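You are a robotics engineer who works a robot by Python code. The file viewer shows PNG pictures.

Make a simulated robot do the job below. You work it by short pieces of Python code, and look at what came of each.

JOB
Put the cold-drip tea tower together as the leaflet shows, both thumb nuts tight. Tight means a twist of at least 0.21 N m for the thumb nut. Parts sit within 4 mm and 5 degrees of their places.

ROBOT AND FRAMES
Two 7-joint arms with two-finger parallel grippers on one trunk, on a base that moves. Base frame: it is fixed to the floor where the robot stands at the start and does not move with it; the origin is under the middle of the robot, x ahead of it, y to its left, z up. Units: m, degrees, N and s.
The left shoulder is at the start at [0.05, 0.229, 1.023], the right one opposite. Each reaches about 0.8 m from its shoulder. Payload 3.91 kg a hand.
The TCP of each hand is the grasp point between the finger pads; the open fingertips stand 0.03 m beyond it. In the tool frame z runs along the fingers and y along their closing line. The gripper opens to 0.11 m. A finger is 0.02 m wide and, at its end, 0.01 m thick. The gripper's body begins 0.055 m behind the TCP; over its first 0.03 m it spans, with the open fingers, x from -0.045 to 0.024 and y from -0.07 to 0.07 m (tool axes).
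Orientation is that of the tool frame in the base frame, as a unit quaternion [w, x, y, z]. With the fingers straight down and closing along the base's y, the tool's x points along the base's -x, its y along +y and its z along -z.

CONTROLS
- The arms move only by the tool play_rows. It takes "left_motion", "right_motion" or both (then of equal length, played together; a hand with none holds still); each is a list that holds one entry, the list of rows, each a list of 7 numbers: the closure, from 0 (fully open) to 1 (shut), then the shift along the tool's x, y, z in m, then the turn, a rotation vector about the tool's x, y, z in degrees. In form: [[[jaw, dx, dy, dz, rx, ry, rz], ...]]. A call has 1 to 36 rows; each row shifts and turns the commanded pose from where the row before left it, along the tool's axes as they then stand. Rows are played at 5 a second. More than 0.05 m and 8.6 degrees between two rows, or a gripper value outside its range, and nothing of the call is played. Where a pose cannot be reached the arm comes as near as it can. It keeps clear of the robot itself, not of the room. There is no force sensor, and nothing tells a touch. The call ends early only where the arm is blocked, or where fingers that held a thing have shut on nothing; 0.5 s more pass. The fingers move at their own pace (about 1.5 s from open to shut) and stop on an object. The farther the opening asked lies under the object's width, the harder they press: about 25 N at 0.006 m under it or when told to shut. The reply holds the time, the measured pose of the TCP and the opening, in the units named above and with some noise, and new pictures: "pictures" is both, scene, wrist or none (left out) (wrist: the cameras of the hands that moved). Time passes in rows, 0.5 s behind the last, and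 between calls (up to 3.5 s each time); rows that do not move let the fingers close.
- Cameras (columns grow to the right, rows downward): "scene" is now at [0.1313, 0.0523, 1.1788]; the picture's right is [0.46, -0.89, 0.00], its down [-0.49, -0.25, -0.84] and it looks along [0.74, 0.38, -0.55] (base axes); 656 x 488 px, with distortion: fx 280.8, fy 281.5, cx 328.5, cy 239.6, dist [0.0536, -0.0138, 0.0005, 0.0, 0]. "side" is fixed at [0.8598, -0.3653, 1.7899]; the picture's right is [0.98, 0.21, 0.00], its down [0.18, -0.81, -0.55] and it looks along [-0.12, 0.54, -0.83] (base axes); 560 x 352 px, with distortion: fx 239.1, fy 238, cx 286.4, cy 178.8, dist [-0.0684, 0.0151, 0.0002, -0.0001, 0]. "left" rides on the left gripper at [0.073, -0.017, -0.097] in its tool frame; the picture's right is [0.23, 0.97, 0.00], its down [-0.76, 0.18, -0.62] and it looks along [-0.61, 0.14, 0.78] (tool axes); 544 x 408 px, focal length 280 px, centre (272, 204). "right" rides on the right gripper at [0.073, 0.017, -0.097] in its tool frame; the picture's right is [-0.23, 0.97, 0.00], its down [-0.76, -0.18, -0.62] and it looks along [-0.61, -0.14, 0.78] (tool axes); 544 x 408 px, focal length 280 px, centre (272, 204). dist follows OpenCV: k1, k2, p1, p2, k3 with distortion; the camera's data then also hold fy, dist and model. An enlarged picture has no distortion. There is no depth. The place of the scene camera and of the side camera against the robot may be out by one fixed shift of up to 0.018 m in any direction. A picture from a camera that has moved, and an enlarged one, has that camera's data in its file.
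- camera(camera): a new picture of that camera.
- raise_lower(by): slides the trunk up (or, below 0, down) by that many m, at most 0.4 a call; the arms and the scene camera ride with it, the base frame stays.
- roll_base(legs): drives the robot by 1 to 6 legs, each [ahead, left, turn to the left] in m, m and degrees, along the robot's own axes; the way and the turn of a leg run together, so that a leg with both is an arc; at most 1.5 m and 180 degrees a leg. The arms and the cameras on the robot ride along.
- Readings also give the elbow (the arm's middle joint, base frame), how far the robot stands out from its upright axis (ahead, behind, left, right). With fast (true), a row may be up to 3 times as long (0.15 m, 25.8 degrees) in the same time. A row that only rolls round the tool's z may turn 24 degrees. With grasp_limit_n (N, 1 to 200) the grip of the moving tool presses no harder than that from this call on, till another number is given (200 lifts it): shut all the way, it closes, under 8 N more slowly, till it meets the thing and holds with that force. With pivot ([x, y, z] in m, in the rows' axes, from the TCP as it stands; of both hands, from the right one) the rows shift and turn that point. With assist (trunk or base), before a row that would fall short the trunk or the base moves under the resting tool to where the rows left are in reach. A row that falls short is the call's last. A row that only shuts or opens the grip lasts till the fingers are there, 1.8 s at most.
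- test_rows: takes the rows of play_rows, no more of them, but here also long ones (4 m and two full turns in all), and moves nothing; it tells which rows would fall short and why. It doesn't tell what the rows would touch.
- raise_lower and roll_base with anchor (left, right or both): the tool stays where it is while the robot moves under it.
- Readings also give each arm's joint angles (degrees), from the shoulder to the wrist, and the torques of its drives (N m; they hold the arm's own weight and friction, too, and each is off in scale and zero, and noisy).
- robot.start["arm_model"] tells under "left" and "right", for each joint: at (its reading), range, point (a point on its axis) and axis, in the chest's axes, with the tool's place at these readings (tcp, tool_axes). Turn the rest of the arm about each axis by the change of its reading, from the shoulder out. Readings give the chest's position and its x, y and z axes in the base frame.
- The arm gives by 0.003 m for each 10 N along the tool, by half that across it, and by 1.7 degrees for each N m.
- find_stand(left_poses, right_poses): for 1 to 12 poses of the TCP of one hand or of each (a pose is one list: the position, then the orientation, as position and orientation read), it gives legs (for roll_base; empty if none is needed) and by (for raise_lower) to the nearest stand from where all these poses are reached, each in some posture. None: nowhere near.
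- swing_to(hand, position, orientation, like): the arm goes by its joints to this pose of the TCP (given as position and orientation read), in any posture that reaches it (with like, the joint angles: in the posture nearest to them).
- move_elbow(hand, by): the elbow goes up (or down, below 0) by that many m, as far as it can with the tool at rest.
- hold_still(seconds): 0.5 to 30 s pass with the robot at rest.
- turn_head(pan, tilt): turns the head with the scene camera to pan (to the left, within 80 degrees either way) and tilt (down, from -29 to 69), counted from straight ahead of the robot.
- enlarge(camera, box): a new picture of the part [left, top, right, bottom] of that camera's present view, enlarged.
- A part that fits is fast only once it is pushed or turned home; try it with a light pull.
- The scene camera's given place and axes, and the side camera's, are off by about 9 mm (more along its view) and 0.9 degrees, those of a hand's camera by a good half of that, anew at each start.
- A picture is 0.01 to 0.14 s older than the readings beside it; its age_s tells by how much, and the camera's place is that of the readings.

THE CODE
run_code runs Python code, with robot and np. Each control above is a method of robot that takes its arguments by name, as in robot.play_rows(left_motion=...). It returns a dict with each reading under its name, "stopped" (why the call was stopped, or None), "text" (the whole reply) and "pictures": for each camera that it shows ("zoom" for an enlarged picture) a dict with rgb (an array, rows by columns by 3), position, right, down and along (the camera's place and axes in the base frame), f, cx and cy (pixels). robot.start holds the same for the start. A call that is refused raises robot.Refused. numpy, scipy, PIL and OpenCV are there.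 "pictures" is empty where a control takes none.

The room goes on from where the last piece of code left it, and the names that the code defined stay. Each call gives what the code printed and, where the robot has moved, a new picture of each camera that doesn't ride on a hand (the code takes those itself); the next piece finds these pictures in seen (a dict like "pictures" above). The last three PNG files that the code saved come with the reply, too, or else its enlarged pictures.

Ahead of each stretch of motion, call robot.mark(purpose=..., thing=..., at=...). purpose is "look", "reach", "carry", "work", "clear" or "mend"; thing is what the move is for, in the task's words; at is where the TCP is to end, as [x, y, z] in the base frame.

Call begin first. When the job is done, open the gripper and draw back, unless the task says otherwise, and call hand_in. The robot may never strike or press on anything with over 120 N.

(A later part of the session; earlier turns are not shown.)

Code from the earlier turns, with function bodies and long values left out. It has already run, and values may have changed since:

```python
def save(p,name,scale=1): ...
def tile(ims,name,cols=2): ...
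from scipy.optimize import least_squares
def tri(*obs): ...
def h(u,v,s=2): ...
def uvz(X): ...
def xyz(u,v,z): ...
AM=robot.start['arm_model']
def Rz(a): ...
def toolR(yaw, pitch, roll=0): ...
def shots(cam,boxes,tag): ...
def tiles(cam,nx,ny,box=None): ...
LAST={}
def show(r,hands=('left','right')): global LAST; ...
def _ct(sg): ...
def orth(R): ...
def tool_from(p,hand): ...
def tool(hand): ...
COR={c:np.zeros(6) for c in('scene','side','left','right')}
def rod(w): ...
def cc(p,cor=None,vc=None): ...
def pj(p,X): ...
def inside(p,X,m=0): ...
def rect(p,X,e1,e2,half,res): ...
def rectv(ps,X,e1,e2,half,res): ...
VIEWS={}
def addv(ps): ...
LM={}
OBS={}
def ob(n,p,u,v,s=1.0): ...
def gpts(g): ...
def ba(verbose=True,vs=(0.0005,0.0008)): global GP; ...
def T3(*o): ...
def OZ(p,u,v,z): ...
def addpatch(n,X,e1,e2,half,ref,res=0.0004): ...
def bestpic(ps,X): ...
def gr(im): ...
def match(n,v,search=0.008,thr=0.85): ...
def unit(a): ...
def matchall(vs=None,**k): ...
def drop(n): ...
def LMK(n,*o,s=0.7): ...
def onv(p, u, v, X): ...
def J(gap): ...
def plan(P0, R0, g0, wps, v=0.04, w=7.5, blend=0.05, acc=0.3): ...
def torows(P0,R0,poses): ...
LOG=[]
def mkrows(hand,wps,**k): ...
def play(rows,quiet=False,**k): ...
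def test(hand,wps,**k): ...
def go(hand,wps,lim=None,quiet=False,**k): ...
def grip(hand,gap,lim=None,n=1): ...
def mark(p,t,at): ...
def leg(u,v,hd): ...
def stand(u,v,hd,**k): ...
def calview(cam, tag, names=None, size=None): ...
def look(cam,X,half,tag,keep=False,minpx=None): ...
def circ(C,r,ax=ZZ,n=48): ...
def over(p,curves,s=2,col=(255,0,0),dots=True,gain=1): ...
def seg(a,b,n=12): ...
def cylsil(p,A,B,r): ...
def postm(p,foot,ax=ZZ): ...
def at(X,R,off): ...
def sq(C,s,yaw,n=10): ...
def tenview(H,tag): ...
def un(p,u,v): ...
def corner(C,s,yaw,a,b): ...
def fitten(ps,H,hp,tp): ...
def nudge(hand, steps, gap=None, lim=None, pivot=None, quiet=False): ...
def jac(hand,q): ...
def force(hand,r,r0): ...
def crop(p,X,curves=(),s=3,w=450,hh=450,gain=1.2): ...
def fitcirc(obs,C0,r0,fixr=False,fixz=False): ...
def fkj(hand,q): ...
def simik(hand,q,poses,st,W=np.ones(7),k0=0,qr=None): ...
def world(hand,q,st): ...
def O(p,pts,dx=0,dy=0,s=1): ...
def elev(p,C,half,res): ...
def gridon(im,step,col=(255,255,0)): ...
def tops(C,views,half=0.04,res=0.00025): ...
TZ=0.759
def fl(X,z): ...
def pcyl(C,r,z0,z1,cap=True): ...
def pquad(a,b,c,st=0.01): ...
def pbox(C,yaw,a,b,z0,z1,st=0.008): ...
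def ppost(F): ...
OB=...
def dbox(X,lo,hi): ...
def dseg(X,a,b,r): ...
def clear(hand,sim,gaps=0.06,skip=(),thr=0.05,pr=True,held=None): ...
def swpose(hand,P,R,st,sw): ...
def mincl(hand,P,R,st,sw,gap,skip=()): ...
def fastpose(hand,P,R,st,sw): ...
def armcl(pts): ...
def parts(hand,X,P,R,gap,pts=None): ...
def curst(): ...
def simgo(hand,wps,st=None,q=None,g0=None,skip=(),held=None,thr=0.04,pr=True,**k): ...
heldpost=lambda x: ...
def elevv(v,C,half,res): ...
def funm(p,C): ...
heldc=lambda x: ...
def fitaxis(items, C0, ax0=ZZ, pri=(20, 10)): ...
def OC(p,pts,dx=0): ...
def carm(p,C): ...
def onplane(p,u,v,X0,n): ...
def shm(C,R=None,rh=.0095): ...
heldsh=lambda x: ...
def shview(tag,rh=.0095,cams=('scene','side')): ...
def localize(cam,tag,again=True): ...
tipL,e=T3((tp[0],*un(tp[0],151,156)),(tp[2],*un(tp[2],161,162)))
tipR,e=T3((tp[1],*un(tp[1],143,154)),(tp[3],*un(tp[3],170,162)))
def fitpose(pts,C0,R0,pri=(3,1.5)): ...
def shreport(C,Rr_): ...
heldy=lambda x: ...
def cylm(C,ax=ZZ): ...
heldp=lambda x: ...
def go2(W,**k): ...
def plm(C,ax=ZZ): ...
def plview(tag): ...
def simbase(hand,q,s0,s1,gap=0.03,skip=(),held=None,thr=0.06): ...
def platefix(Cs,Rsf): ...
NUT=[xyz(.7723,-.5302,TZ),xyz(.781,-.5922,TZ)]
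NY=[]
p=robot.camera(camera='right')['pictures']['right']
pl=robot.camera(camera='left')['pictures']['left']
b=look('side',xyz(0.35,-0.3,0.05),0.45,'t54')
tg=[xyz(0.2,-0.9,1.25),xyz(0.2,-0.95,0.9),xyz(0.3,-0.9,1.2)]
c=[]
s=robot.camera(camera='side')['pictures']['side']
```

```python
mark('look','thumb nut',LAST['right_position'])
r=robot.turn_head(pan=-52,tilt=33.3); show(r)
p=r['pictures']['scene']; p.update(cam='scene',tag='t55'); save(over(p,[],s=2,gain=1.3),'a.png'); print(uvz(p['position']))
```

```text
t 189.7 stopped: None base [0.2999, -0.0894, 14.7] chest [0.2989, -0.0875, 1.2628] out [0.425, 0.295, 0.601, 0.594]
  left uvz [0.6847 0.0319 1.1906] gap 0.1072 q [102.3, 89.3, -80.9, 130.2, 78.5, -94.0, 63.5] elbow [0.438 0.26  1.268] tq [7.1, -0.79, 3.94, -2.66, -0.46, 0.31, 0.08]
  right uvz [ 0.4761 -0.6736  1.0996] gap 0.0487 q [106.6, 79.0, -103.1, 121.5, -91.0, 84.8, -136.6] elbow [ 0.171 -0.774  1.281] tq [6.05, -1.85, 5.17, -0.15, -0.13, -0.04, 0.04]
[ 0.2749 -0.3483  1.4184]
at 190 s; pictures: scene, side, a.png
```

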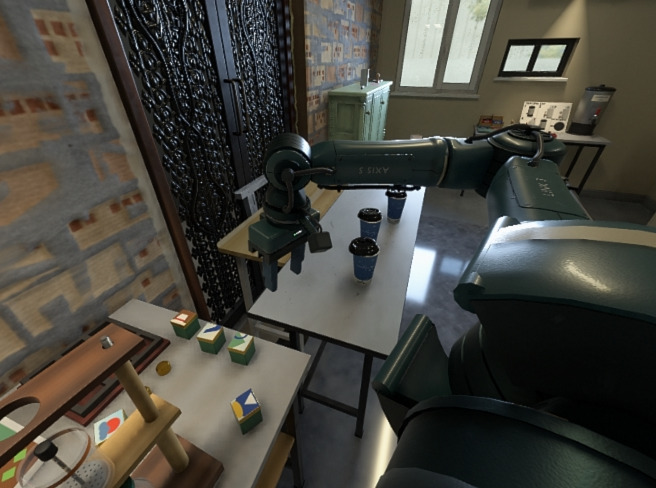

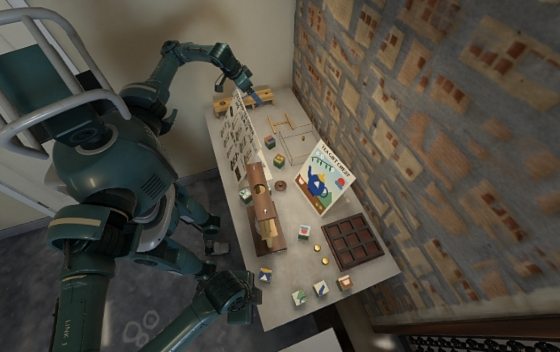

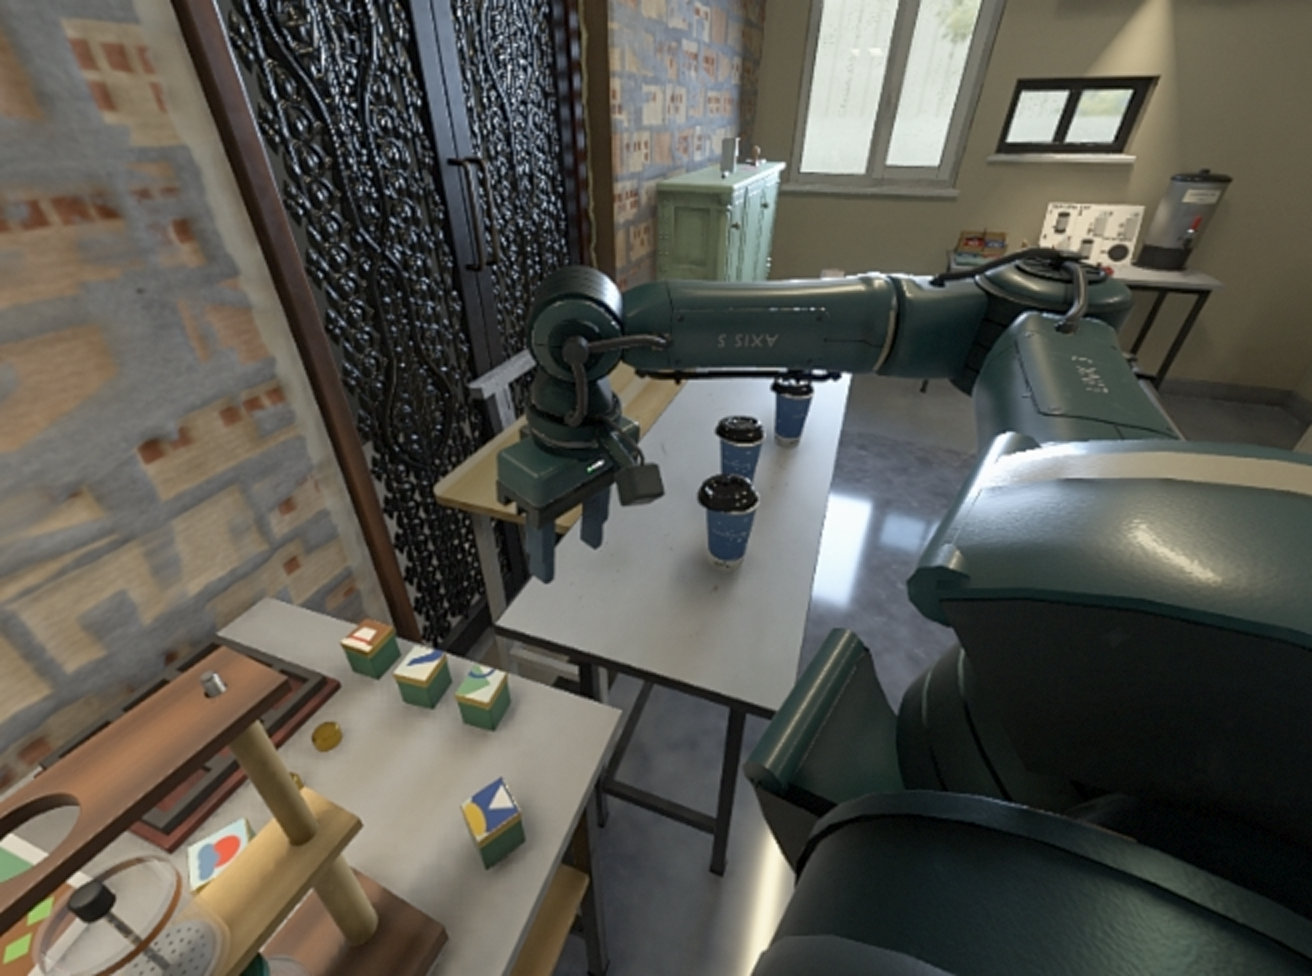

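```python
print('leg foot',uvz(OZ(p,*h(597,968),0)),'shelf corner',[uvz(OZ(p,*h(587,875),z)) for z in(.2,.25,.3,.35)],'other leg',uvz(OZ(p,*h(718,872),0)))
print(np.array(AM['right']['range']))
def nutpath(k,st,tip,pr=False,yaw=None):
    q0=LAST['right_joint angles']; P0,R0=world('right',q0,st)
    yw=[NY[0]-30,NY[1]-60][k] if yaw is None else yaw; Rn=toolR(yw,90); G=fl(NUT[k],0.7935)
    o=simgo('right',[(G+[0,0,0.20],Rn,0.044),(G,Rn,0.044)],st=st,q=q0,pr=False)
    c1=clear('right',o,0.044,('table','nut%d'%k),0.09,False)
    o2=simgo('right',[(G+[0,0,0.28],Rn,0.028),(fl(tip,1.2)+0.07*unit(fl(G-tip,0)),Rn,.028),(fl(tip,1.2),Rn,.028),(fl(tip,1.15),Rn,.028)],st=st,q=o[-1][0],g0=.028,pr=False)
    c2=clear('right',o2[:-8],0.028,('table','nut%d'%k),0.09,False)
    return o[-1][0].round(),round(np.linalg.norm(o[-1][2]-G),4),[x[:3] for x in c1 if x[1] in('fore','upper','cam','wrist','body')][:2],o2[-1][0].round(),abs(np.array([x[0][5] for x in o2])).max().round(),[x[:3] for x in c2 if x[1] in('fore','upper','cam','wrist','body')][:2]
for st in [(0.19,-0.35,15,1.263),(0.19,-0.38,15,1.263),(0.19,-0.38,22,1.263),(0.19,-0.41,18,1.263),(0.19,-0.32,15,1.263)]:
    print(st); simbase('right',LAST['right_joint angles'],curst(),st,0.049)
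    for k,tip in((0,tipL),(1,tipR)): print('  ',k,nutpath(k,st,tip))
```

```text
leg foot [ 0.5227 -0.7018  0.    ] shelf corner [array([ 0.5628, -0.7636,  0.2   ]), array([ 0.551 , -0.7459,  0.25  ]), array([ 0.5392, -0.7282,  0.3   ]), array([ 0.5274, -0.7104,  0.35  ])] other leg [ 0.3431 -0.9393  0.    ]
[[ -66.  170.]
 [ -23.  147.]
 [-147.  147.]
 [   2.  144.]
 [-164.  164.]
 [-115.  115.]
 [-172.  172.]]
(0.19, -0.35, 15, 1.263)
  base move: right ends [ 0.6545 -0.5797  1.1   ] thigh to table mm 67
  clearance mm [(60, 'body', 'topIn', 24)]
   0 (array([  69.,   37., -110.,   59.,  -88.,   53., -113.]), np.float64(0.0), [(32, 'cam', 'topIn'), (35, 'body', 'tin2')], array([109.,  23., -98., 102., -73.,  86., -59.]), np.float64(93.0), [(36, 'body', 'tin2'), (61, 'body', 'tray')])
   1 (array([  68.,   42., -110.,   55.,  -84.,   52., -114.]), np.float64(0.0), [(37, 'body', 'tin5'), (41, 'body', 'tin6')], array([ 113.,   56., -100.,  125.,  -74.,   90.,  -60.]), np.float64(98.0), [(39, 'body', 'tin5'), (42, 'body', 'tin6')])
(0.19, -0.38, 15, 1.263)
  base move: right ends [ 0.6545 -0.6097  1.1   ] thigh to table mm 67
  clearance mm []
   0 (array([  69.,   34., -109.,   58.,  -89.,   54., -110.]), np.float64(0.0), [(35, 'body', 'tin2'), (37, 'cam', 'topIn')], array([108.,  18., -98.,  97., -73.,  86., -59.]), np.float64(92.0), [(36, 'body', 'tin2'), (61, 'body', 'tray')])
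   1 (array([  68.,   39., -109.,   56.,  -85.,   53., -110.]), np.float64(0.0), [(37, 'body', 'tin5'), (41, 'body', 'tin6')], array([112.,  50., -99., 123., -74.,  89., -56.]), np.float64(96.0), [(39, 'body', 'tin5'), (42, 'body', 'tin6')])
(0.19, -0.38, 22, 1.263)
  base move: right ends [ 0.679  -0.5514  1.1   ] thigh to table mm 67
  clearance mm [(46, 'body', 'topIn', 24), (55, 'finger', 'topIn', 24)]
   0 (array([  69.,   45., -112.,   67.,  -90.,   51., -105.]), np.float64(0.0), [(34, 'cam', 'topIn'), (35, 'body', 'tin2')], array([109.,  27., -98., 104., -74.,  86., -54.]), np.float64(93.0), [(36, 'body', 'tin2'), (61, 'body', 'tray')])
   1 (array([  69.,   51., -113.,   64.,  -85.,   49., -106.]), np.float64(0.0), [(37, 'body', 'tin5'), (41, 'body', 'tin6')], array([113.,  60., -99., 129., -74.,  91., -53.]), np.float64(100.0), [(39, 'body', 'tin5'), (42, 'body', 'tin6')])
(0.19, -0.41, 18, 1.263)
  base move: right ends [ 0.6659 -0.615   1.1   ] thigh to table mm 67
  clearance mm []
   0 (array([  69.,   35., -110.,   60.,  -90.,   54., -105.]), np.float64(0.0), [(35, 'body', 'tin2'), (40, 'cam', 'topIn')], array([108.,  16., -97.,  94., -73.,  86., -57.]), np.float64(93.0), [(36, 'body', 'tin2'), (61, 'body', 'tray')])
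   1 (array([  68.,   41., -110.,   59.,  -87.,   52., -104.]), np.float64(0.0), [(37, 'body', 'tin5'), (41, 'body', 'tin6')], array([112.,  48., -99., 122., -74.,  88., -52.]), np.float64(96.0), [(39, 'body', 'tin5'), (42, 'body', 'tin6')])
(0.19, -0.32, 15, 1.263)
  base move: right ends [ 0.6545 -0.5497  1.1   ] thigh to table mm 67
  clearance mm [(39, 'body', 'topIn', 24), (39, 'finger', 'topIn', 24), (52, 'body', 'postR', 24)]
   0 (array([  68.,   41., -110.,   59.,  -87.,   52., -116.]), np.float64(0.0), [(26, 'cam', 'topIn'), (31, 'body', 'topIn')], array([110.,  29., -99., 107., -73.,  86., -60.]), np.float64(93.0), [(36, 'body', 'tin2'), (61, 'body', 'tray')])
   1 (array([  67.,   45., -110.,   54.,  -82.,   52., -119.]), np.float64(0.0), [(35, 'body', 'topIn'), (37, 'body', 'tin5')], array([ 114.,   62., -100.,  127.,  -75.,   92.,  -64.]), np.float64(100.0), [(39, 'body', 'tin5'), (42, 'body', 'tin6')])
at 190 s; pictures: none, as the robot has not moved
```

```python
stN=(0.195,-0.38,15,1.263)
simbase('left',LAST['left_joint angles'],curst(),stN,0.107); simbase('right',LAST['right_joint angles'],curst(),stN,0.049)
mark('reach','thumb nut',fl(NUT[0],0.7935))
r=stand(*stN[:3])
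r=robot.turn_head(pan=-15,tilt=48); print(uvz(r['pictures']['scene']['position']))
```

```text
base move: left ends [0.4571 0.0985 1.1912] thigh to table mm 67
  clearance mm []
  base move: right ends [ 0.6595 -0.6097  1.1   ] thigh to table mm 67
  clearance mm []
t 191.8 stopped: None base [0.3608, -0.217, 47.2] chest [0.367, -0.2189, 1.2633] out [0.425, 0.295, 0.601, 0.594]
  left uvz [0.455  0.1006 1.191 ] gap 0.1072 q [102.3, 89.3, -80.9, 130.2, 78.5, -94.0, 63.5] elbow [0.122 0.161 1.27 ] tq [7.27, -1.02, 4.06, -2.45, -0.43, 0.23, 0.1]
  right uvz [ 0.6594 -0.6059  1.099 ] gap 0.0487 q [106.6, 79.0, -103.1, 121.5, -90.9, 84.9, -136.6] elbow [ 0.453 -0.857  1.28 ] tq [5.98, -1.81, 5.66, 0.22, -0.17, -0.06, 0.05]
stand [ 0.191  -0.3752] 15.200000000000003
[ 0.3221 -0.3703  1.3906]
at 193 s; pictures: scene, side
```

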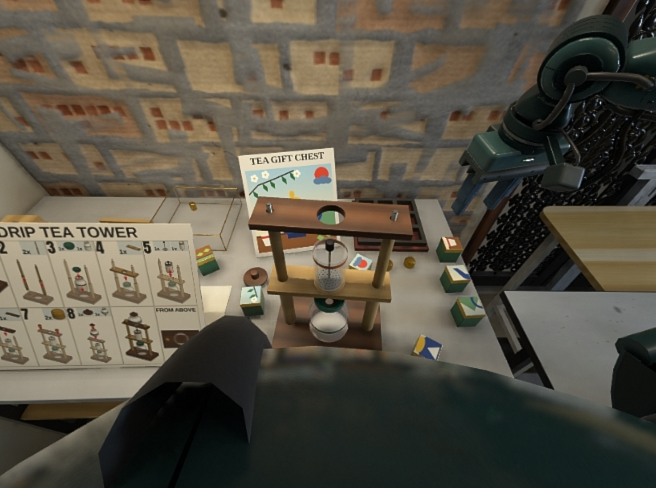

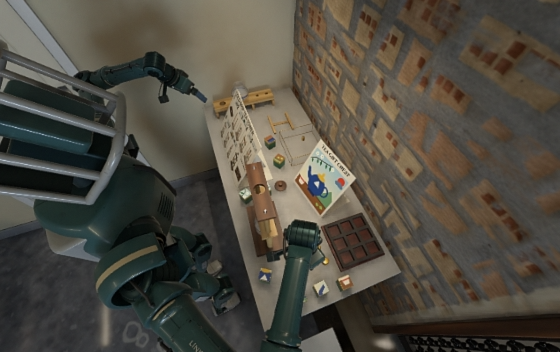

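```python
print(COR)
localize('scene','t56')
def loc2(cam,tag,pri=(10,5)):
    v=(cam,tag); it=[(LM[k[0]],o) for k,o in OBS.items() if k[1]==v]
    s=least_squares(lambda x:np.r_[np.concatenate([(pj(cc(o[0],vc=x/1e3),X)-o[1:3])/0.3 for X,o in it]),x[:3]/pri[0],x[3:]/pri[1]],np.zeros(6),loss='soft_l1'); print(len(it),'view fix',uvz(s.x[:3]).round(2),s.x[3:].round(2),'rms',(np.std(s.fun[:-6])*.3).round(2),'sd',np.sqrt(np.diag(np.linalg.inv(s.jac.T@s.jac))).round(2)); return s.x/1e3
x=loc2('scene','t56')
PB=[look('scene',X,0.035,'t56') for X in (tipL-[0,0,.02],tipR-[0,0,.02],fl(tipL,1.0),fl(tipR,1.0),fl(tipL,0.83),fl(tipR,.83))]
tile([over(q_,[tipL,tipR],s=1,gain=1.3) for q_ in PB],'a.png',2)
```

```text
{'scene': array([-0.0069,  0.0157, -0.0026,  0.0043,  0.0128, -0.0027]), 'side': array([-0.0012,  0.0055,  0.0052, -0.008 ,  0.0142,  0.0019]), 'left': array([ 0.    , -0.0001, -0.0021, -0.0066, -0.0008, -0.0007]), 'right': array([-0.0034, -0.004 ,  0.0017,  0.003 ,  0.0092,  0.0016])}
('scene', 't56') 26; 
scene median image offset mm [-0.94 -0.87] spread [0.99 0.37]
view fix [ 0.46 -0.03 -1.77] [0.03 0.03 0.53] rms 0.14
26 view fix [ 0.47 -0.12 -1.81] [0.14 0.04 0.61] rms 0.14 sd [0.24 0.3  0.25 0.51 0.38 0.22]
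at 193 s; pictures: a.png
```

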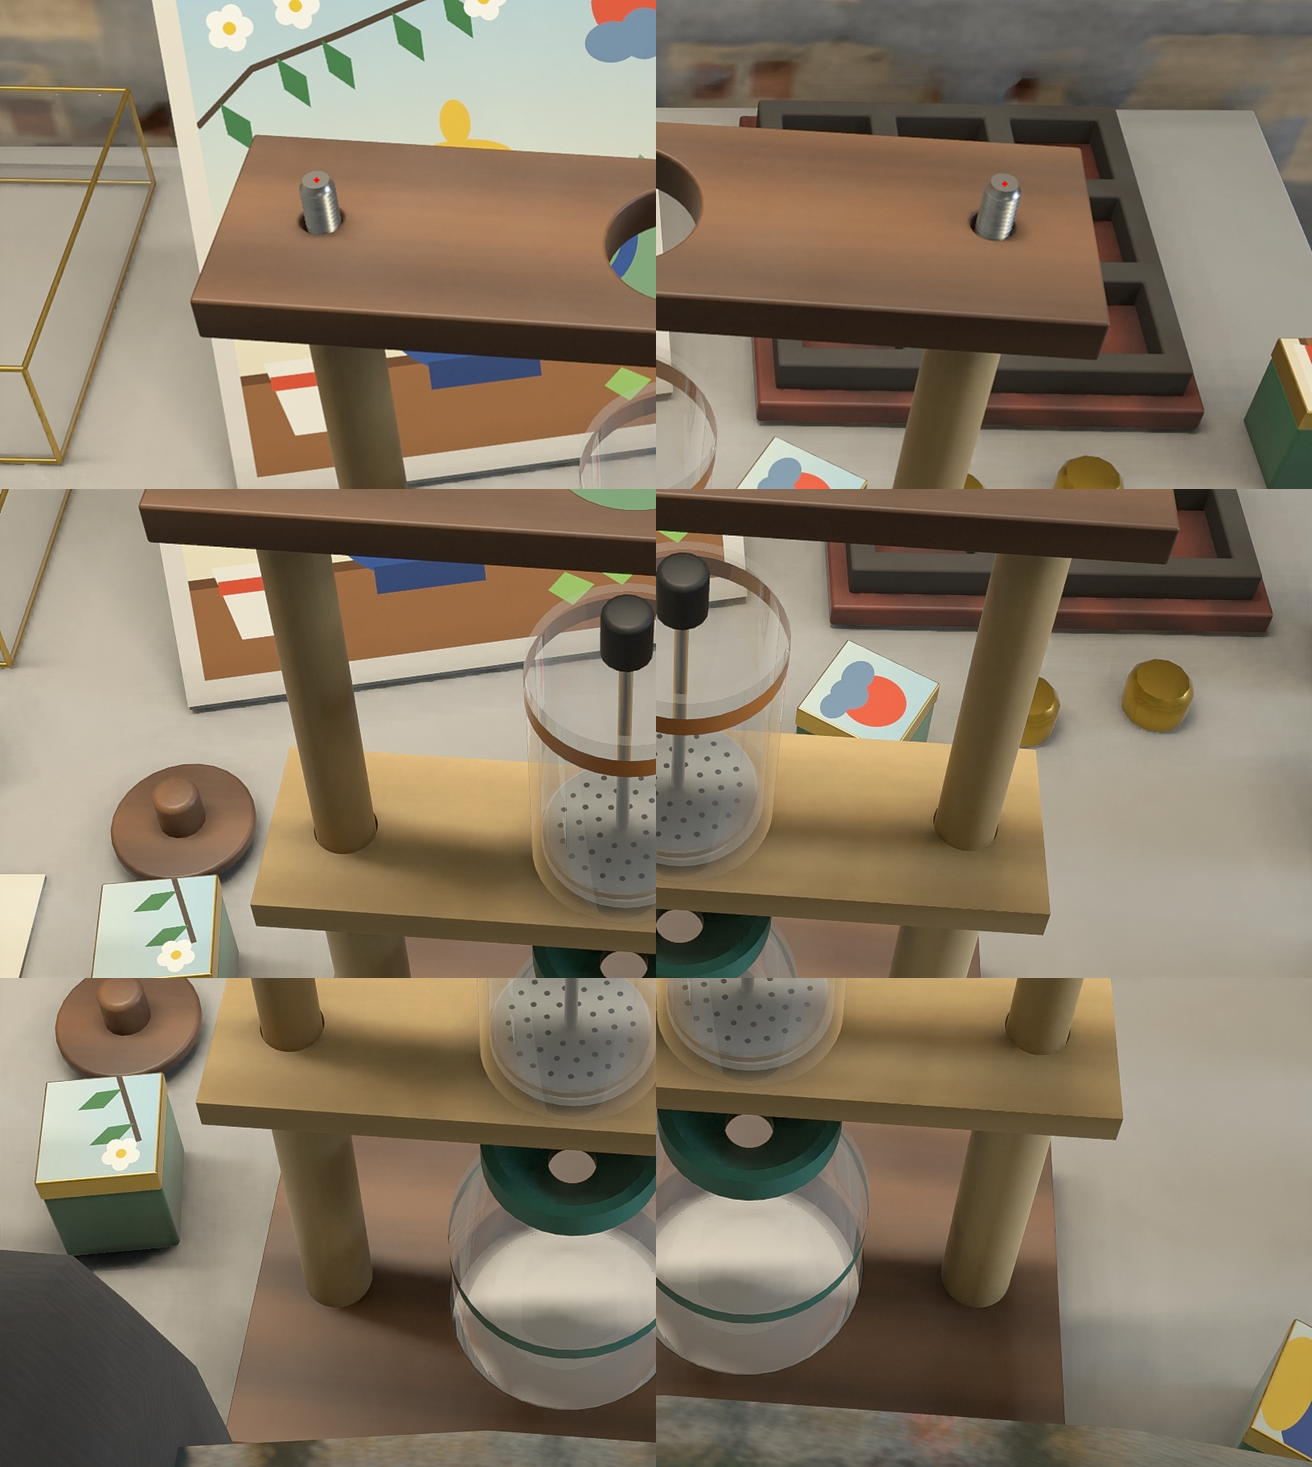

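```python
def nutm(B,R,r=.01475,H=.022):
    # B: bottom centre, R: axes (x along a flat's normal, z up)
    out=[]
    for z,rr in((0.003,r),(H-.003,r),(H,r-.003)):
        out+=[B+R@[rr*np.cos(a),rr*np.sin(a),z] for a in np.radians(15+30*np.arange(12))]
    return [np.array(out)]
Rn=toolR(NY[0]-30,90); G=fl(NUT[0],0.7935)
W=[(G+xyz(0,-0.02,0.22),Rn,0.046),(G+[0,0,0.035],Rn,0.044)]
o=simgo('right',W)
mark('reach','thumb nut',G)
r=go('right',W,blend=0.08)
localize('right','t57')
a=look('right',fl(NUT[0],0.78),0.045,'t57'); b=look('scene',fl(NUT[0],0.80),0.05,'t56')
P,R=tool('right')
cv=nutm(fl(NUT[0],TZ),Rz(32+NY[0]))+[fl(P,0.781)]
tile([over(a,cv,s=1.5,gain=1.2),over(b,cv,s=1.5,gain=1.2)],'a.png')
```

```text
q end [  73.   38. -110.   67.  -91.   57. -105.] elbow [ 0.584 -0.696  1.183] margins [64. 61. 37. 23. 73. 30. 36.] min|q6| 57.0 err 0.0
  clearance mm [(19, 'finger', 'nut0', 31), (25, 'finger', 'nut1', 31), (32, 'finger', 'tin2', 31), (35, 'finger', 'tray', 31), (39, 'finger', 'table', 31)]
14 rows: every row is in reach
t 196.4 stopped: None base [0.361, -0.2172, 47.2] chest [0.3653, -0.2169, 1.2611] out [0.574, 0.295, 0.601, 0.476]
  right uvz [ 0.7727 -0.5292  0.8286] gap 0.0457 q [73.0, 38.8, -109.2, 66.7, -91.1, 57.7, -105.6] elbow [ 0.584 -0.695  1.18 ] tq [11.54, 1.12, 3.87, 0.74, -0.12, 0.01, 0.06]
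  at [ 0.7731 -0.5282  0.8281] err mm [ 0.8  2.  -0.4] deg [-0.17  0.06 -0.06]
('right', 't57') 0; 
few landmarks 0
at 196 s; pictures: scene, side, a.png
```

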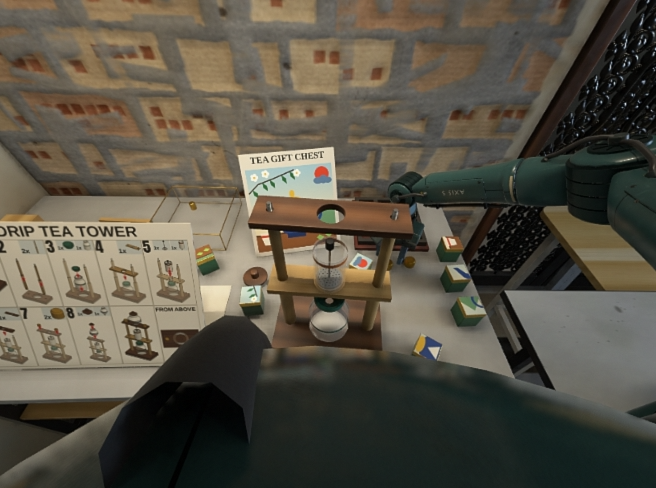

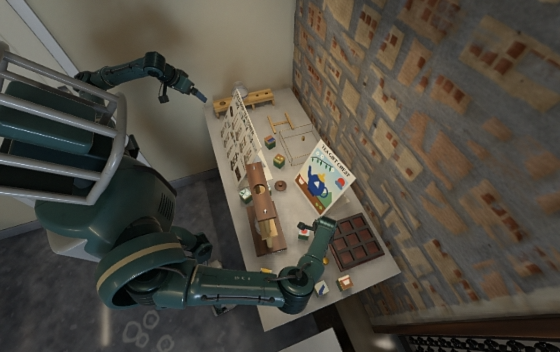

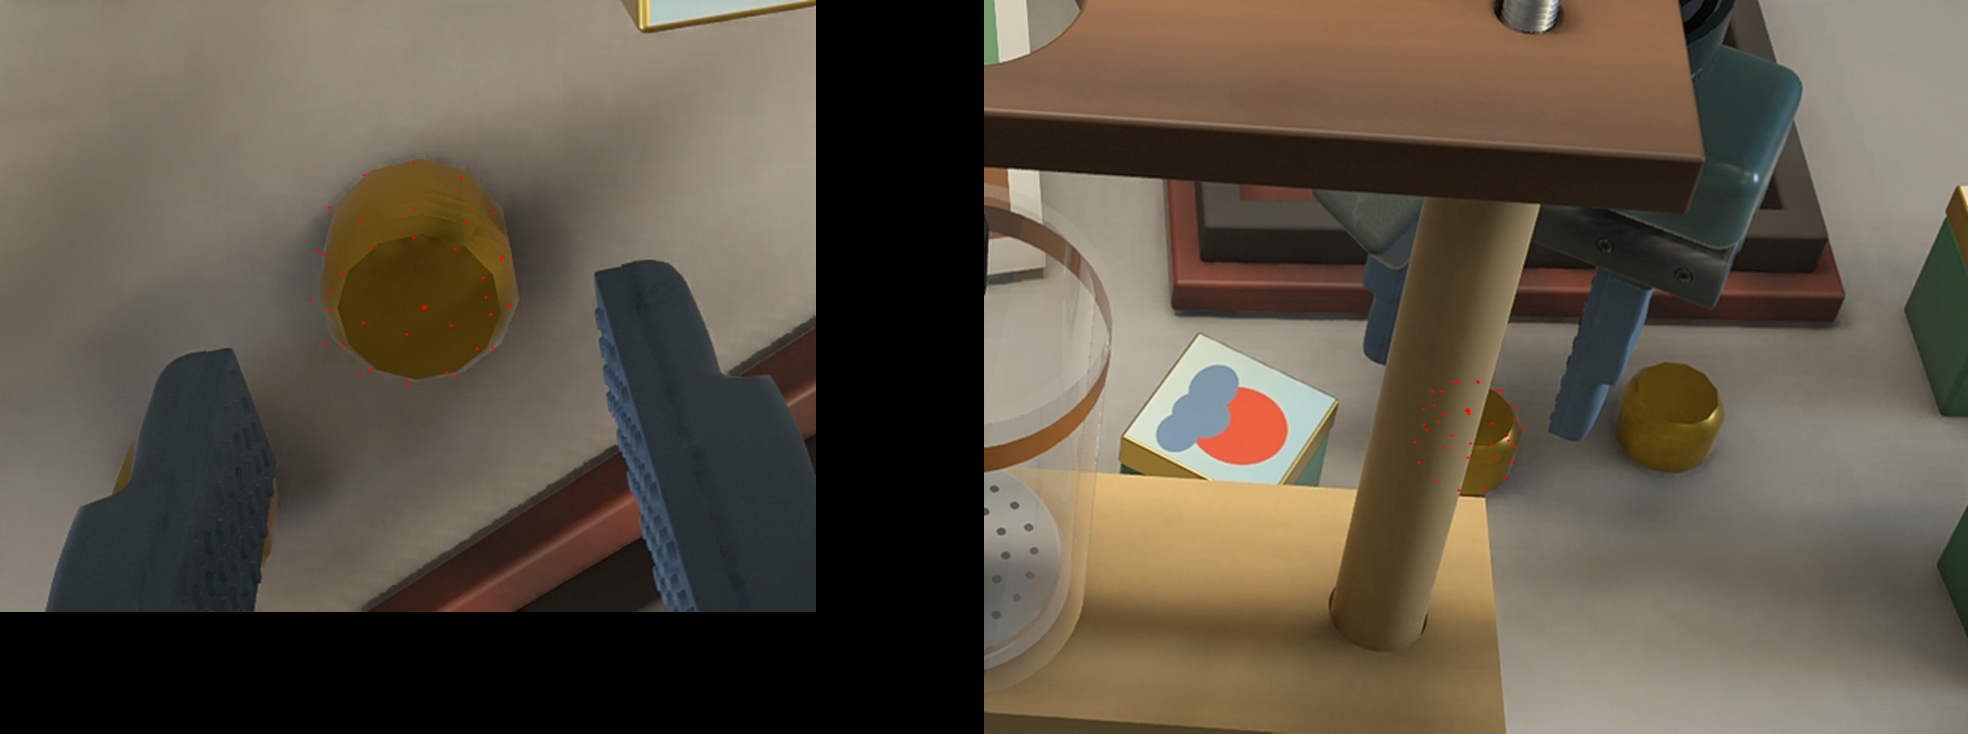

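```python
pts=[(418,235),(459,245),(489,272),(501,308),(487,345),(457,371),(415,380),(375,368),(346,342),(337,305),(350,269),(380,244)]
C,rr=fitcirc(O(a,pts,s=1.5),fl(NUT[0],0.781),0.012,fixz=True)
ang=[np.degrees(np.arctan2(*uvz(OZ(a,*h(u,v,1.5),0.781)-C)[1::-1]))%30 for u,v in pts]; print(np.round(ang,1))
Pa,Ra=tool_from(a,'right'); d=uvz(C-Pa)*1e3; print(d)
r=nudge('right',[(d[0],d[1],-20,2,(0.17,-0.06,0)),(0,0,(0.7935-Pa[2])*1e3+20,3)])
a=look('right',fl(NUT[0],0.775),0.035,'t58'); P,R=tool_from(a,'right')
cv=nutm(fl(P,TZ),Rz(32+NY[0]))+[fl(P,0.781)]
save(over(a,cv,s=2,gain=1.2),'a.png')
```

```text
circle [ 0.773  -0.5292  0.781 ] d mm [0.7  0.99 0.  ] r 11.87 rms 0.07
[19.  19.9 20.2 20.5 19.  18.2 16.1 14.5 14.2 13.6 13.8 15.6]
[ -0.072   -0.9901 -47.0869]
t 197.7 stopped: None base [0.361, -0.2172, 47.2] chest [0.3653, -0.2168, 1.2611] out [0.573, 0.295, 0.601, 0.462]
  right uvz [ 0.7715 -0.5327  0.7937] gap 0.0457 q [68.7, 35.8, -108.8, 60.6, -90.7, 54.7, -108.2] elbow [ 0.58  -0.684  1.159] tq [11.6, 1.08, 3.64, 0.04, -0.07, -0.02, 0.07]
  moved mm [ -1.3  -1.7 -34.3] deg [0.03 0.06 0.15] now [ 0.7718 -0.5299  0.7938]
at 198 s; pictures: scene, side, a.png
```

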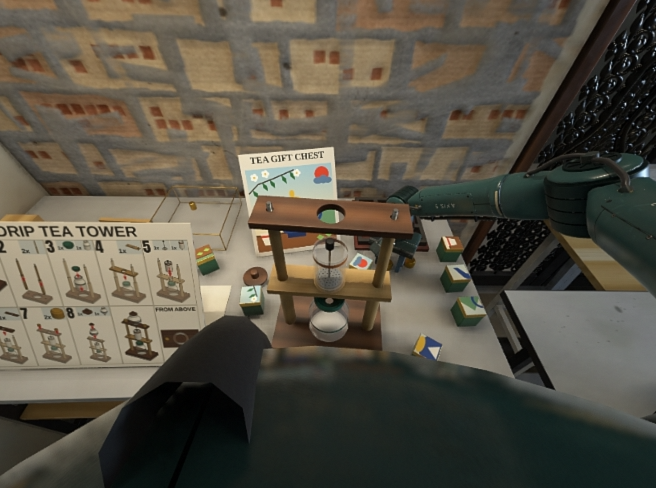

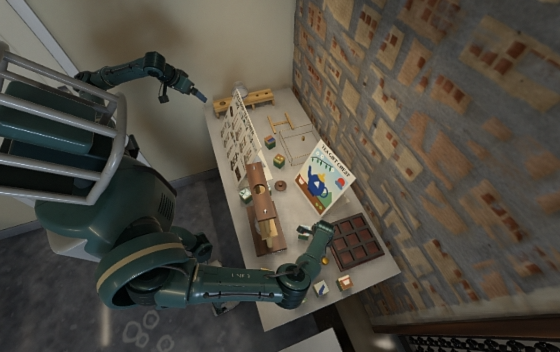

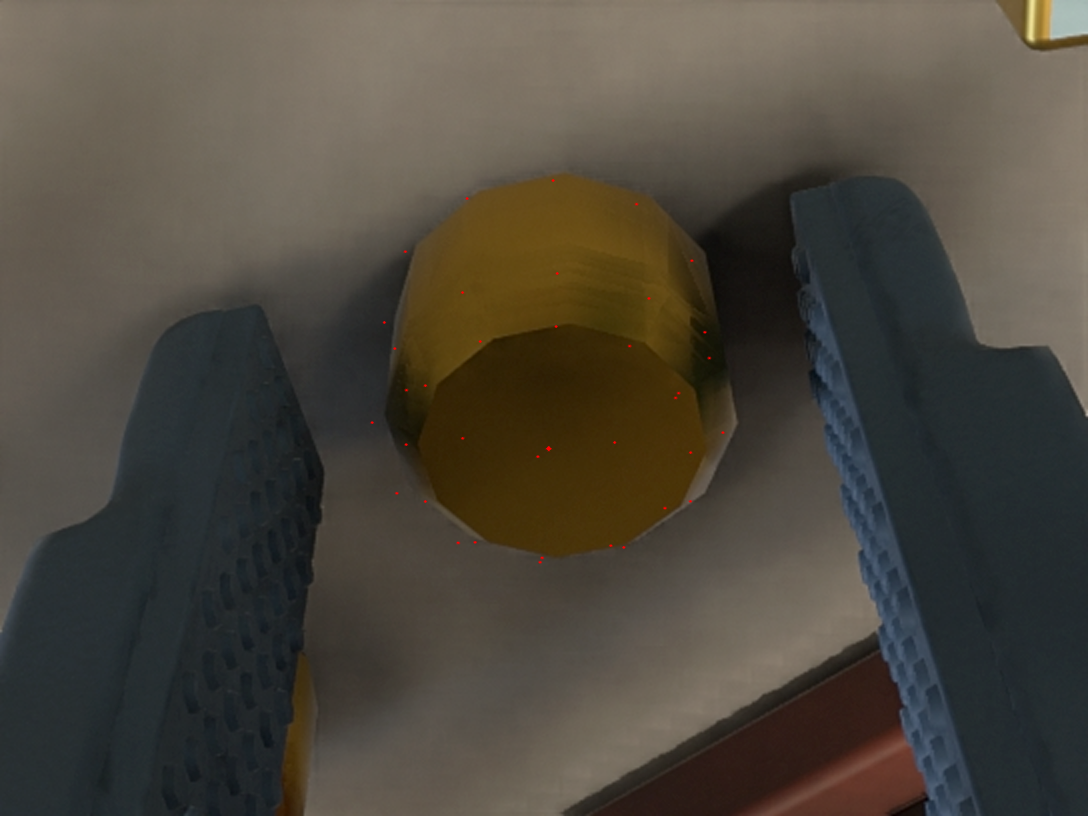

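```python
r=grip('right',0.018)
P,R=tool('right'); a=look('right',P+R@[0,0,.019],0.035,'t59'); P,R=tool_from(a,'right')
cv=nutm(fl(P,TZ),Rz(32+NY[0]))+[fl(P,0.781)]
save(over(a,cv,s=2,gain=1.2),'a.png')
```

```text
t 198.5 stopped: None base [0.361, -0.2172, 47.2] chest [0.3653, -0.2168, 1.2611] out [0.573, 0.295, 0.601, 0.463]
  right uvz [ 0.7716 -0.5328  0.7939] gap 0.0287 q [68.6, 36.1, -108.6, 60.7, -90.4, 54.3, -108.6] elbow [ 0.582 -0.684  1.159] tq [11.25, 0.99, 3.32, 0.17, -0.01, 0.21, 0.07]
at 199 s; pictures: scene, side, a.png
```

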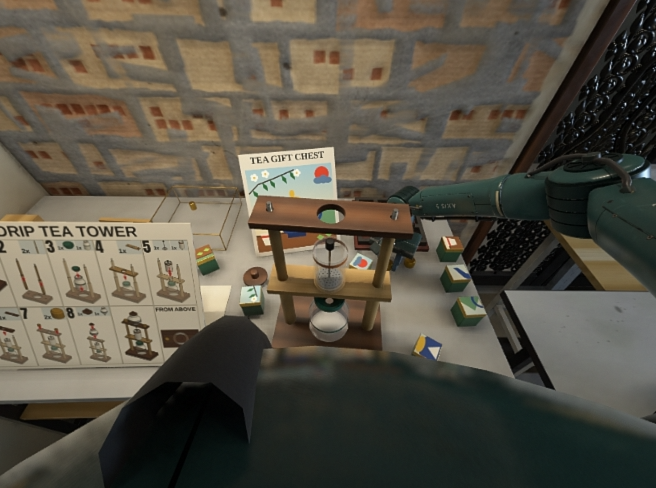

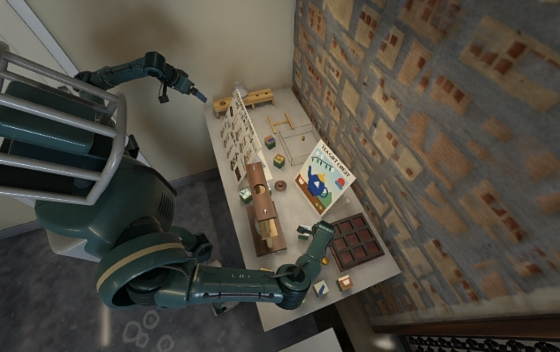

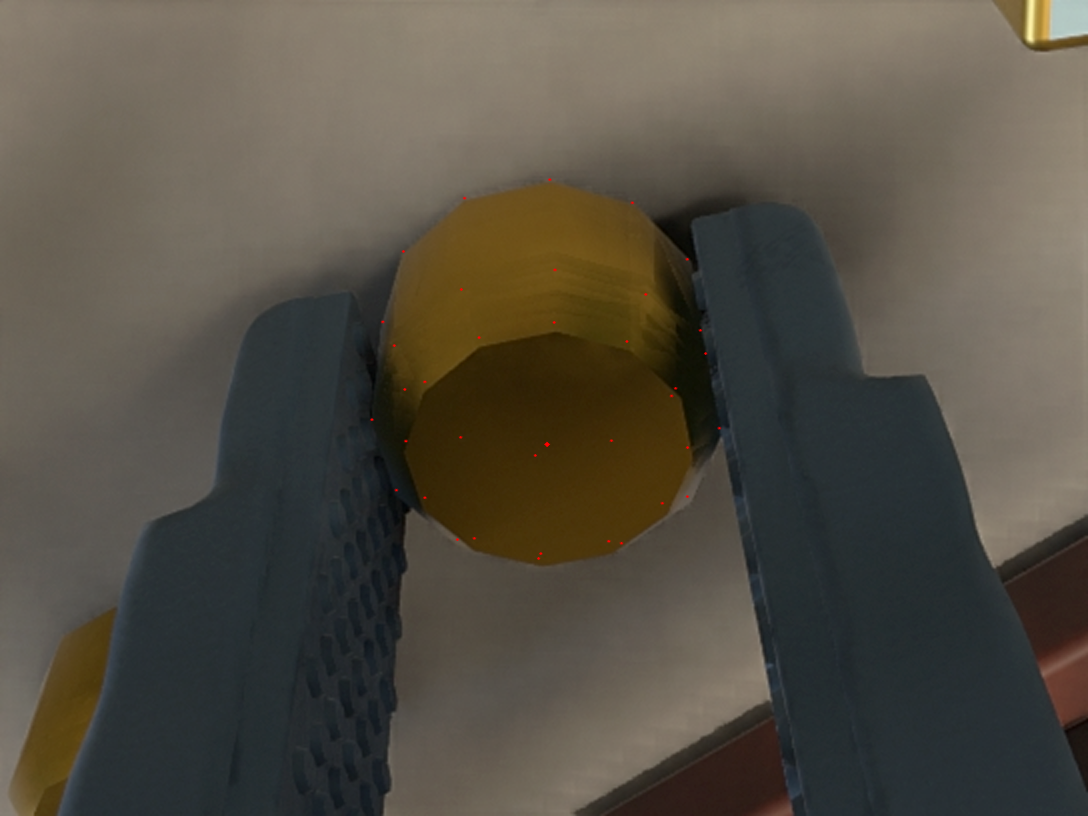

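```python
NB=np.array([-0.0005,0.0001,0.0349])
def nheld(x): return np.maximum(np.linalg.norm(x[:,:2],axis=1)-.015,abs(x[:,2]-.024)-.012)
for yw in (70,85,95):
    Rs_=toolR(yw,90)
    W=[(P+[0,0,0.06],R,0.018),(P+xyz(-0.01,0.0,0.30),toolR(-10,90),0.018),(xyz(0.70,-0.43,1.205),toolR((yw-10)/2,90),0.018),(fl(tipL,1.203),Rs_,0.018)]
    o=simgo('right',W,skip=('nut0','table'),held=nheld,thr=0.06,blend=0.08)
    o2=simgo('right',[(fl(tipL,1.15),Rs_,0.018)],q=o[-1][0],skip=('nut0','table'))
```

```text
q end [ 109.   18.  -88.   95.  -72.   96. -157.] elbow [ 0.599 -0.585  1.358] margins [60. 41. 38. 47. 73. 18. 15.] min|q6| 54.0 err 0.0
  clearance mm [(24, 'finger', 'nut1', 0), (33, 'finger', 'tin2', 2), (33, 'held', 'nut1', 0), (37, 'finger', 'tray', 0), (37, 'held', 'postL', 55), (37, 'held', 'tin2', 8), (38, 'body', 'tin2', 0), (43, 'finger', 'postL', 53), (43, 'held', 'tray', 4), (47, 'held', 'topIn', 42), (54, 'cam', 'topIn', 19), (55, 'finger', 'topIn', 55)]
  q end [ 104.   19.  -92.   98.  -77.   90. -155.] elbow [ 0.606 -0.587  1.333] margins [62. 41. 55. 46. 87. 20. 15.] min|q6| 90.0 err 0.0
  clearance mm [(2, 'finger', 'topIn', 7), (5, 'finger', 'postL', 7)]
  q end [ 108.   18.  -88.   95.  -72.   96. -171.] elbow [ 0.6   -0.584  1.355] margins [61. 41. 38. 47. 73. 18.  1.] min|q6| 54.0 err 0.0
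  clearance mm [(24, 'finger', 'nut1', 0), (33, 'finger', 'tin2', 2), (33, 'held', 'nut1', 0), (37, 'finger', 'tray', 0), (37, 'held', 'postL', 55), (37, 'held', 'tin2', 8), (38, 'body', 'tin2', 0), (43, 'finger', 'postL', 53), (43, 'held', 'tray', 4), (47, 'held', 'topIn', 42), (54, 'cam', 'topIn', 19), (55, 'finger', 'topIn', 55)]
  q end [ 103.   19.  -91.   98.  -77.   91. -170.] elbow [ 0.606 -0.586  1.33 ] margins [62. 41. 56. 46. 87. 19.  1.] min|q6| 91.0 err 0.0
  clearance mm [(2, 'finger', 'topIn', 7), (5, 'finger', 'postL', 7)]
  q end [ 100.   17.  -78.   95.  -79.  104. -172.] elbow [ 0.609 -0.577  1.318] margins [61. 40. 38. 47. 73. 11.  0.] min|q6| 54.0 err 0.0
  clearance mm [(24, 'finger', 'nut1', 0), (33, 'finger', 'tin2', 2), (33, 'held', 'nut1', 0), (37, 'finger', 'tray', 0), (37, 'held', 'postL', 55), (37, 'held', 'tin2', 8), (38, 'body', 'tin2', 0), (43, 'finger', 'postL', 53), (43, 'held', 'tray', 4), (47, 'held', 'topIn', 42), (54, 'cam', 'topIn', 19), (55, 'finger', 'topIn', 55)]
  q end [  92.   18.  -78.   98.  -86.  102. -172.] elbow [ 0.614 -0.579  1.276] margins [70. 40. 68. 46. 78. 11.  0.] min|q6| 102.0 err 0.0
  clearance mm [(2, 'finger', 'topIn', 7), (5, 'finger', 'postL', 7)]
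at 199 s; pictures: none, as the robot has not moved
```

```python
yw=77; Rs_=toolR(yw,90); P,R=tool('right')
W=[(P+[0,0,0.06],R,0.018),(P+xyz(-0.01,0.0,0.30),toolR(-10,90),0.018),(xyz(0.70,-0.43,1.205),toolR((yw-10)/2,90),0.018),(fl(tipL,1.203),Rs_,0.018)]
mark('carry','thumb nut',fl(tipL,1.16))
r=go('right',W,blend=0.08); OB.pop('nut0',None)
localize('scene','t60')
P,R=tool('right'); a=look('right',tipL+[0,0,0.025],0.04,'t60'); b=look('scene',tipL+[0,0,0.025],0.04,'t60'); P,R=tool_from(a,'right')
RN=lambda R:R@np.diag([1,-1,-1])
B=P+R@NB; cv=nutm(B,RN(R))+[tipL,circ(fl(B,tipL[2]),.003,n=16)]
tile([over(a,cv,s=1.5,gain=1.2),over(b,cv,s=1.5,gain=1.2)],'a.png')
```

```text
23 rows: every row is in reach
t 203.4 stopped: None base [0.361, -0.2173, 47.2] chest [0.3656, -0.2177, 1.2628] out [0.476, 0.295, 0.601, 0.357]
  right uvz [ 0.6003 -0.2834  1.2027] gap 0.0287 q [108.9, 17.5, -89.2, 94.9, -71.8, 94.7, -163.3] elbow [ 0.597 -0.582  1.36 ] tq [10.77, 0.49, 5.96, -2.04, 0.02, 0.14, 0.04]
  at [ 0.5987 -0.2837  1.2005] err mm [-1.7  2.3 -2.5] deg [ 0.12 -0.35 -0.24]
('scene', 't60') 25; 
scene median image offset mm [-0.8  -0.81] spread [0.98 0.35]
view fix [ 0.43  0.12 -1.78] [ 0.06 -0.04  0.51] rms 0.13
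at 203 s; pictures: scene, side, a.png
```

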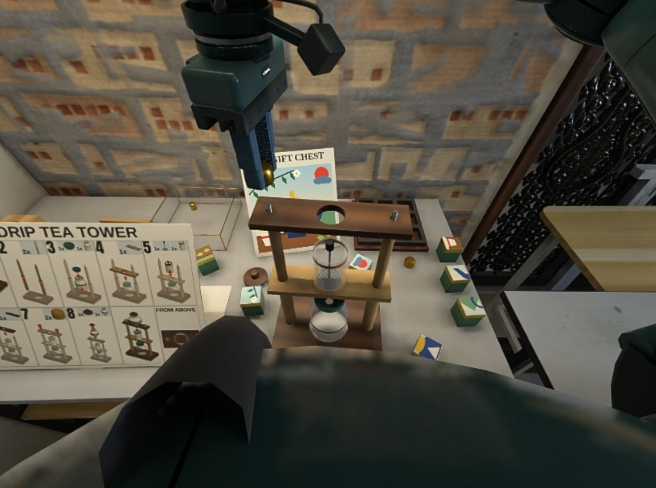

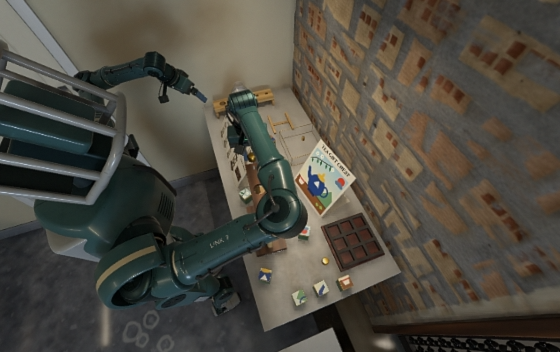

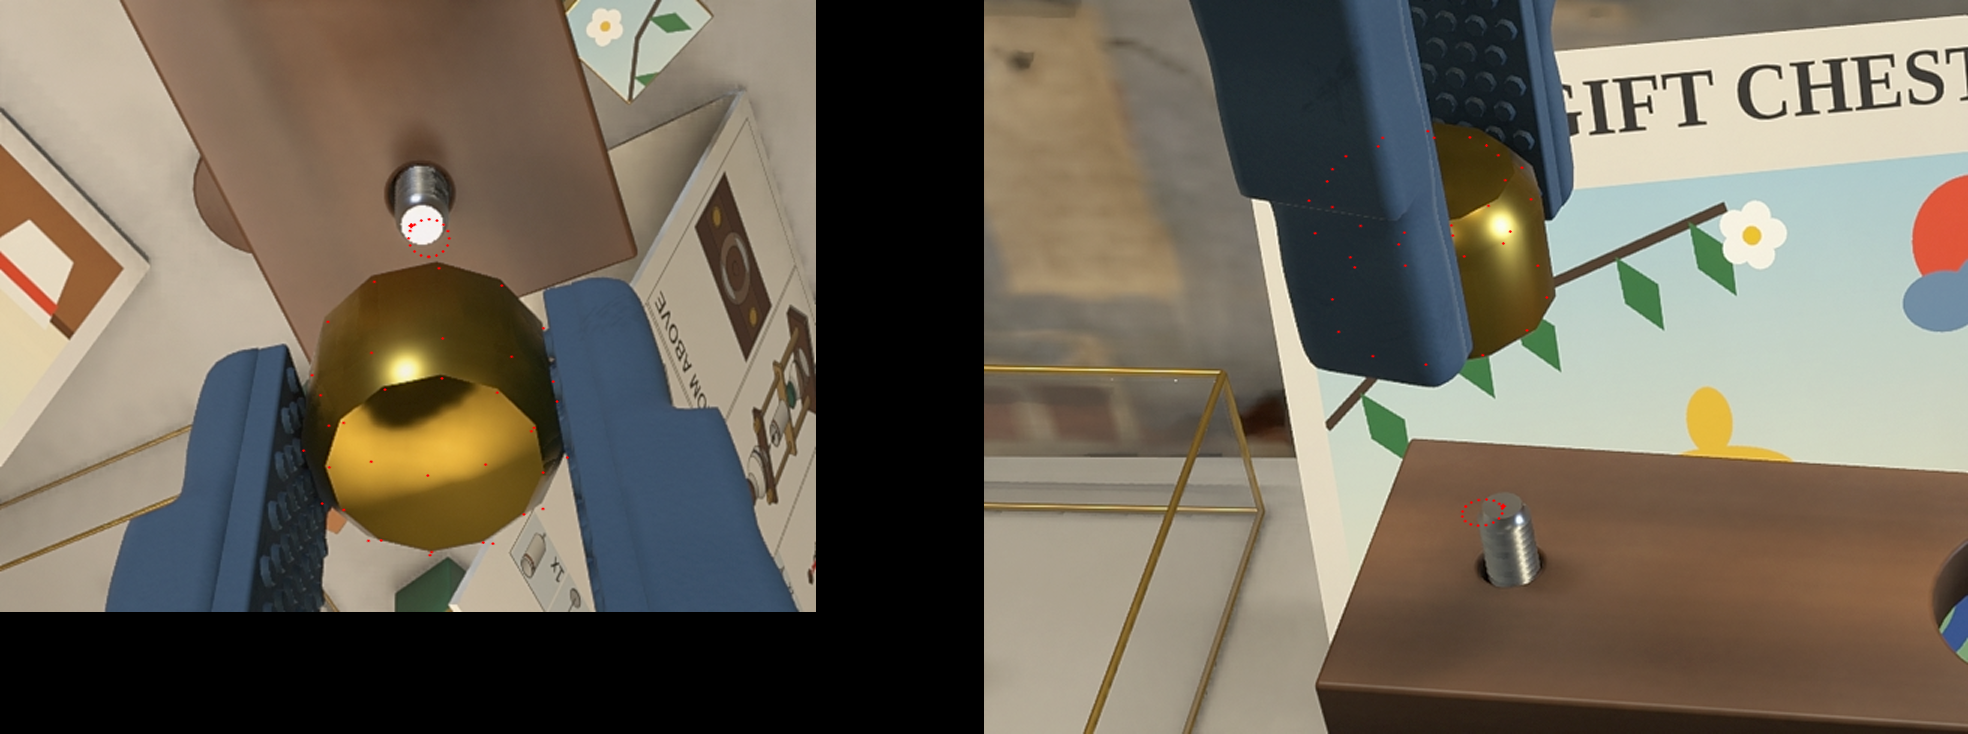

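```python
NB=np.array([-0.0001,0.0,0.0349])
def nutfix(a,tippx,b,dpx,tip,s=1.5):
    P,R=tool_from(a,'right'); M=P+R@(NB-[0,0,.011]); t=pj(cc(b),M)+np.array(dpx)/s
    f=lambda e:np.r_[pj(cc(a),tip-e/1e3)-h(*tippx,s),(pj(cc(b),M+e/1e3)-t)/1.5,e/30]
    x=least_squares(f,np.zeros(3)); B=P+R@NB+x.x/1e3; print('pose error',uvz(x.x).round(1),'res',x.fun[:4].round(1),'tip - nut bottom mm',(uvz(tip-B)*1e3).round(1),'tilt',np.degrees(uvz(-R[:,2]))[:2].round(2)); return x.x/1e3,uvz(tip-B)*1e3
e,d=nutfix(a,(422,224),b,(5,-4),tipL)
B=P+R@NB+e
fing=lambda P,R,g:[seg(P+R@[sx*.01,sy*g/2,0.03],P+R@[sx*.01,sy*g/2,-0.02],11) for sx in(-1,1) for sy in(-1,1)]
save(crop(b,B,nutm(B,RN(R)),s=3,w=900,hh=1000),'a.png')
```

```text
pose error [ 1.7 -0.3 -0.5] res [ 0.  0. -0. -0.] tip - nut bottom mm [ -0.2  -2.2 -35.3] tilt [-0.35 -0.12]
at 203 s; pictures: a.png
```

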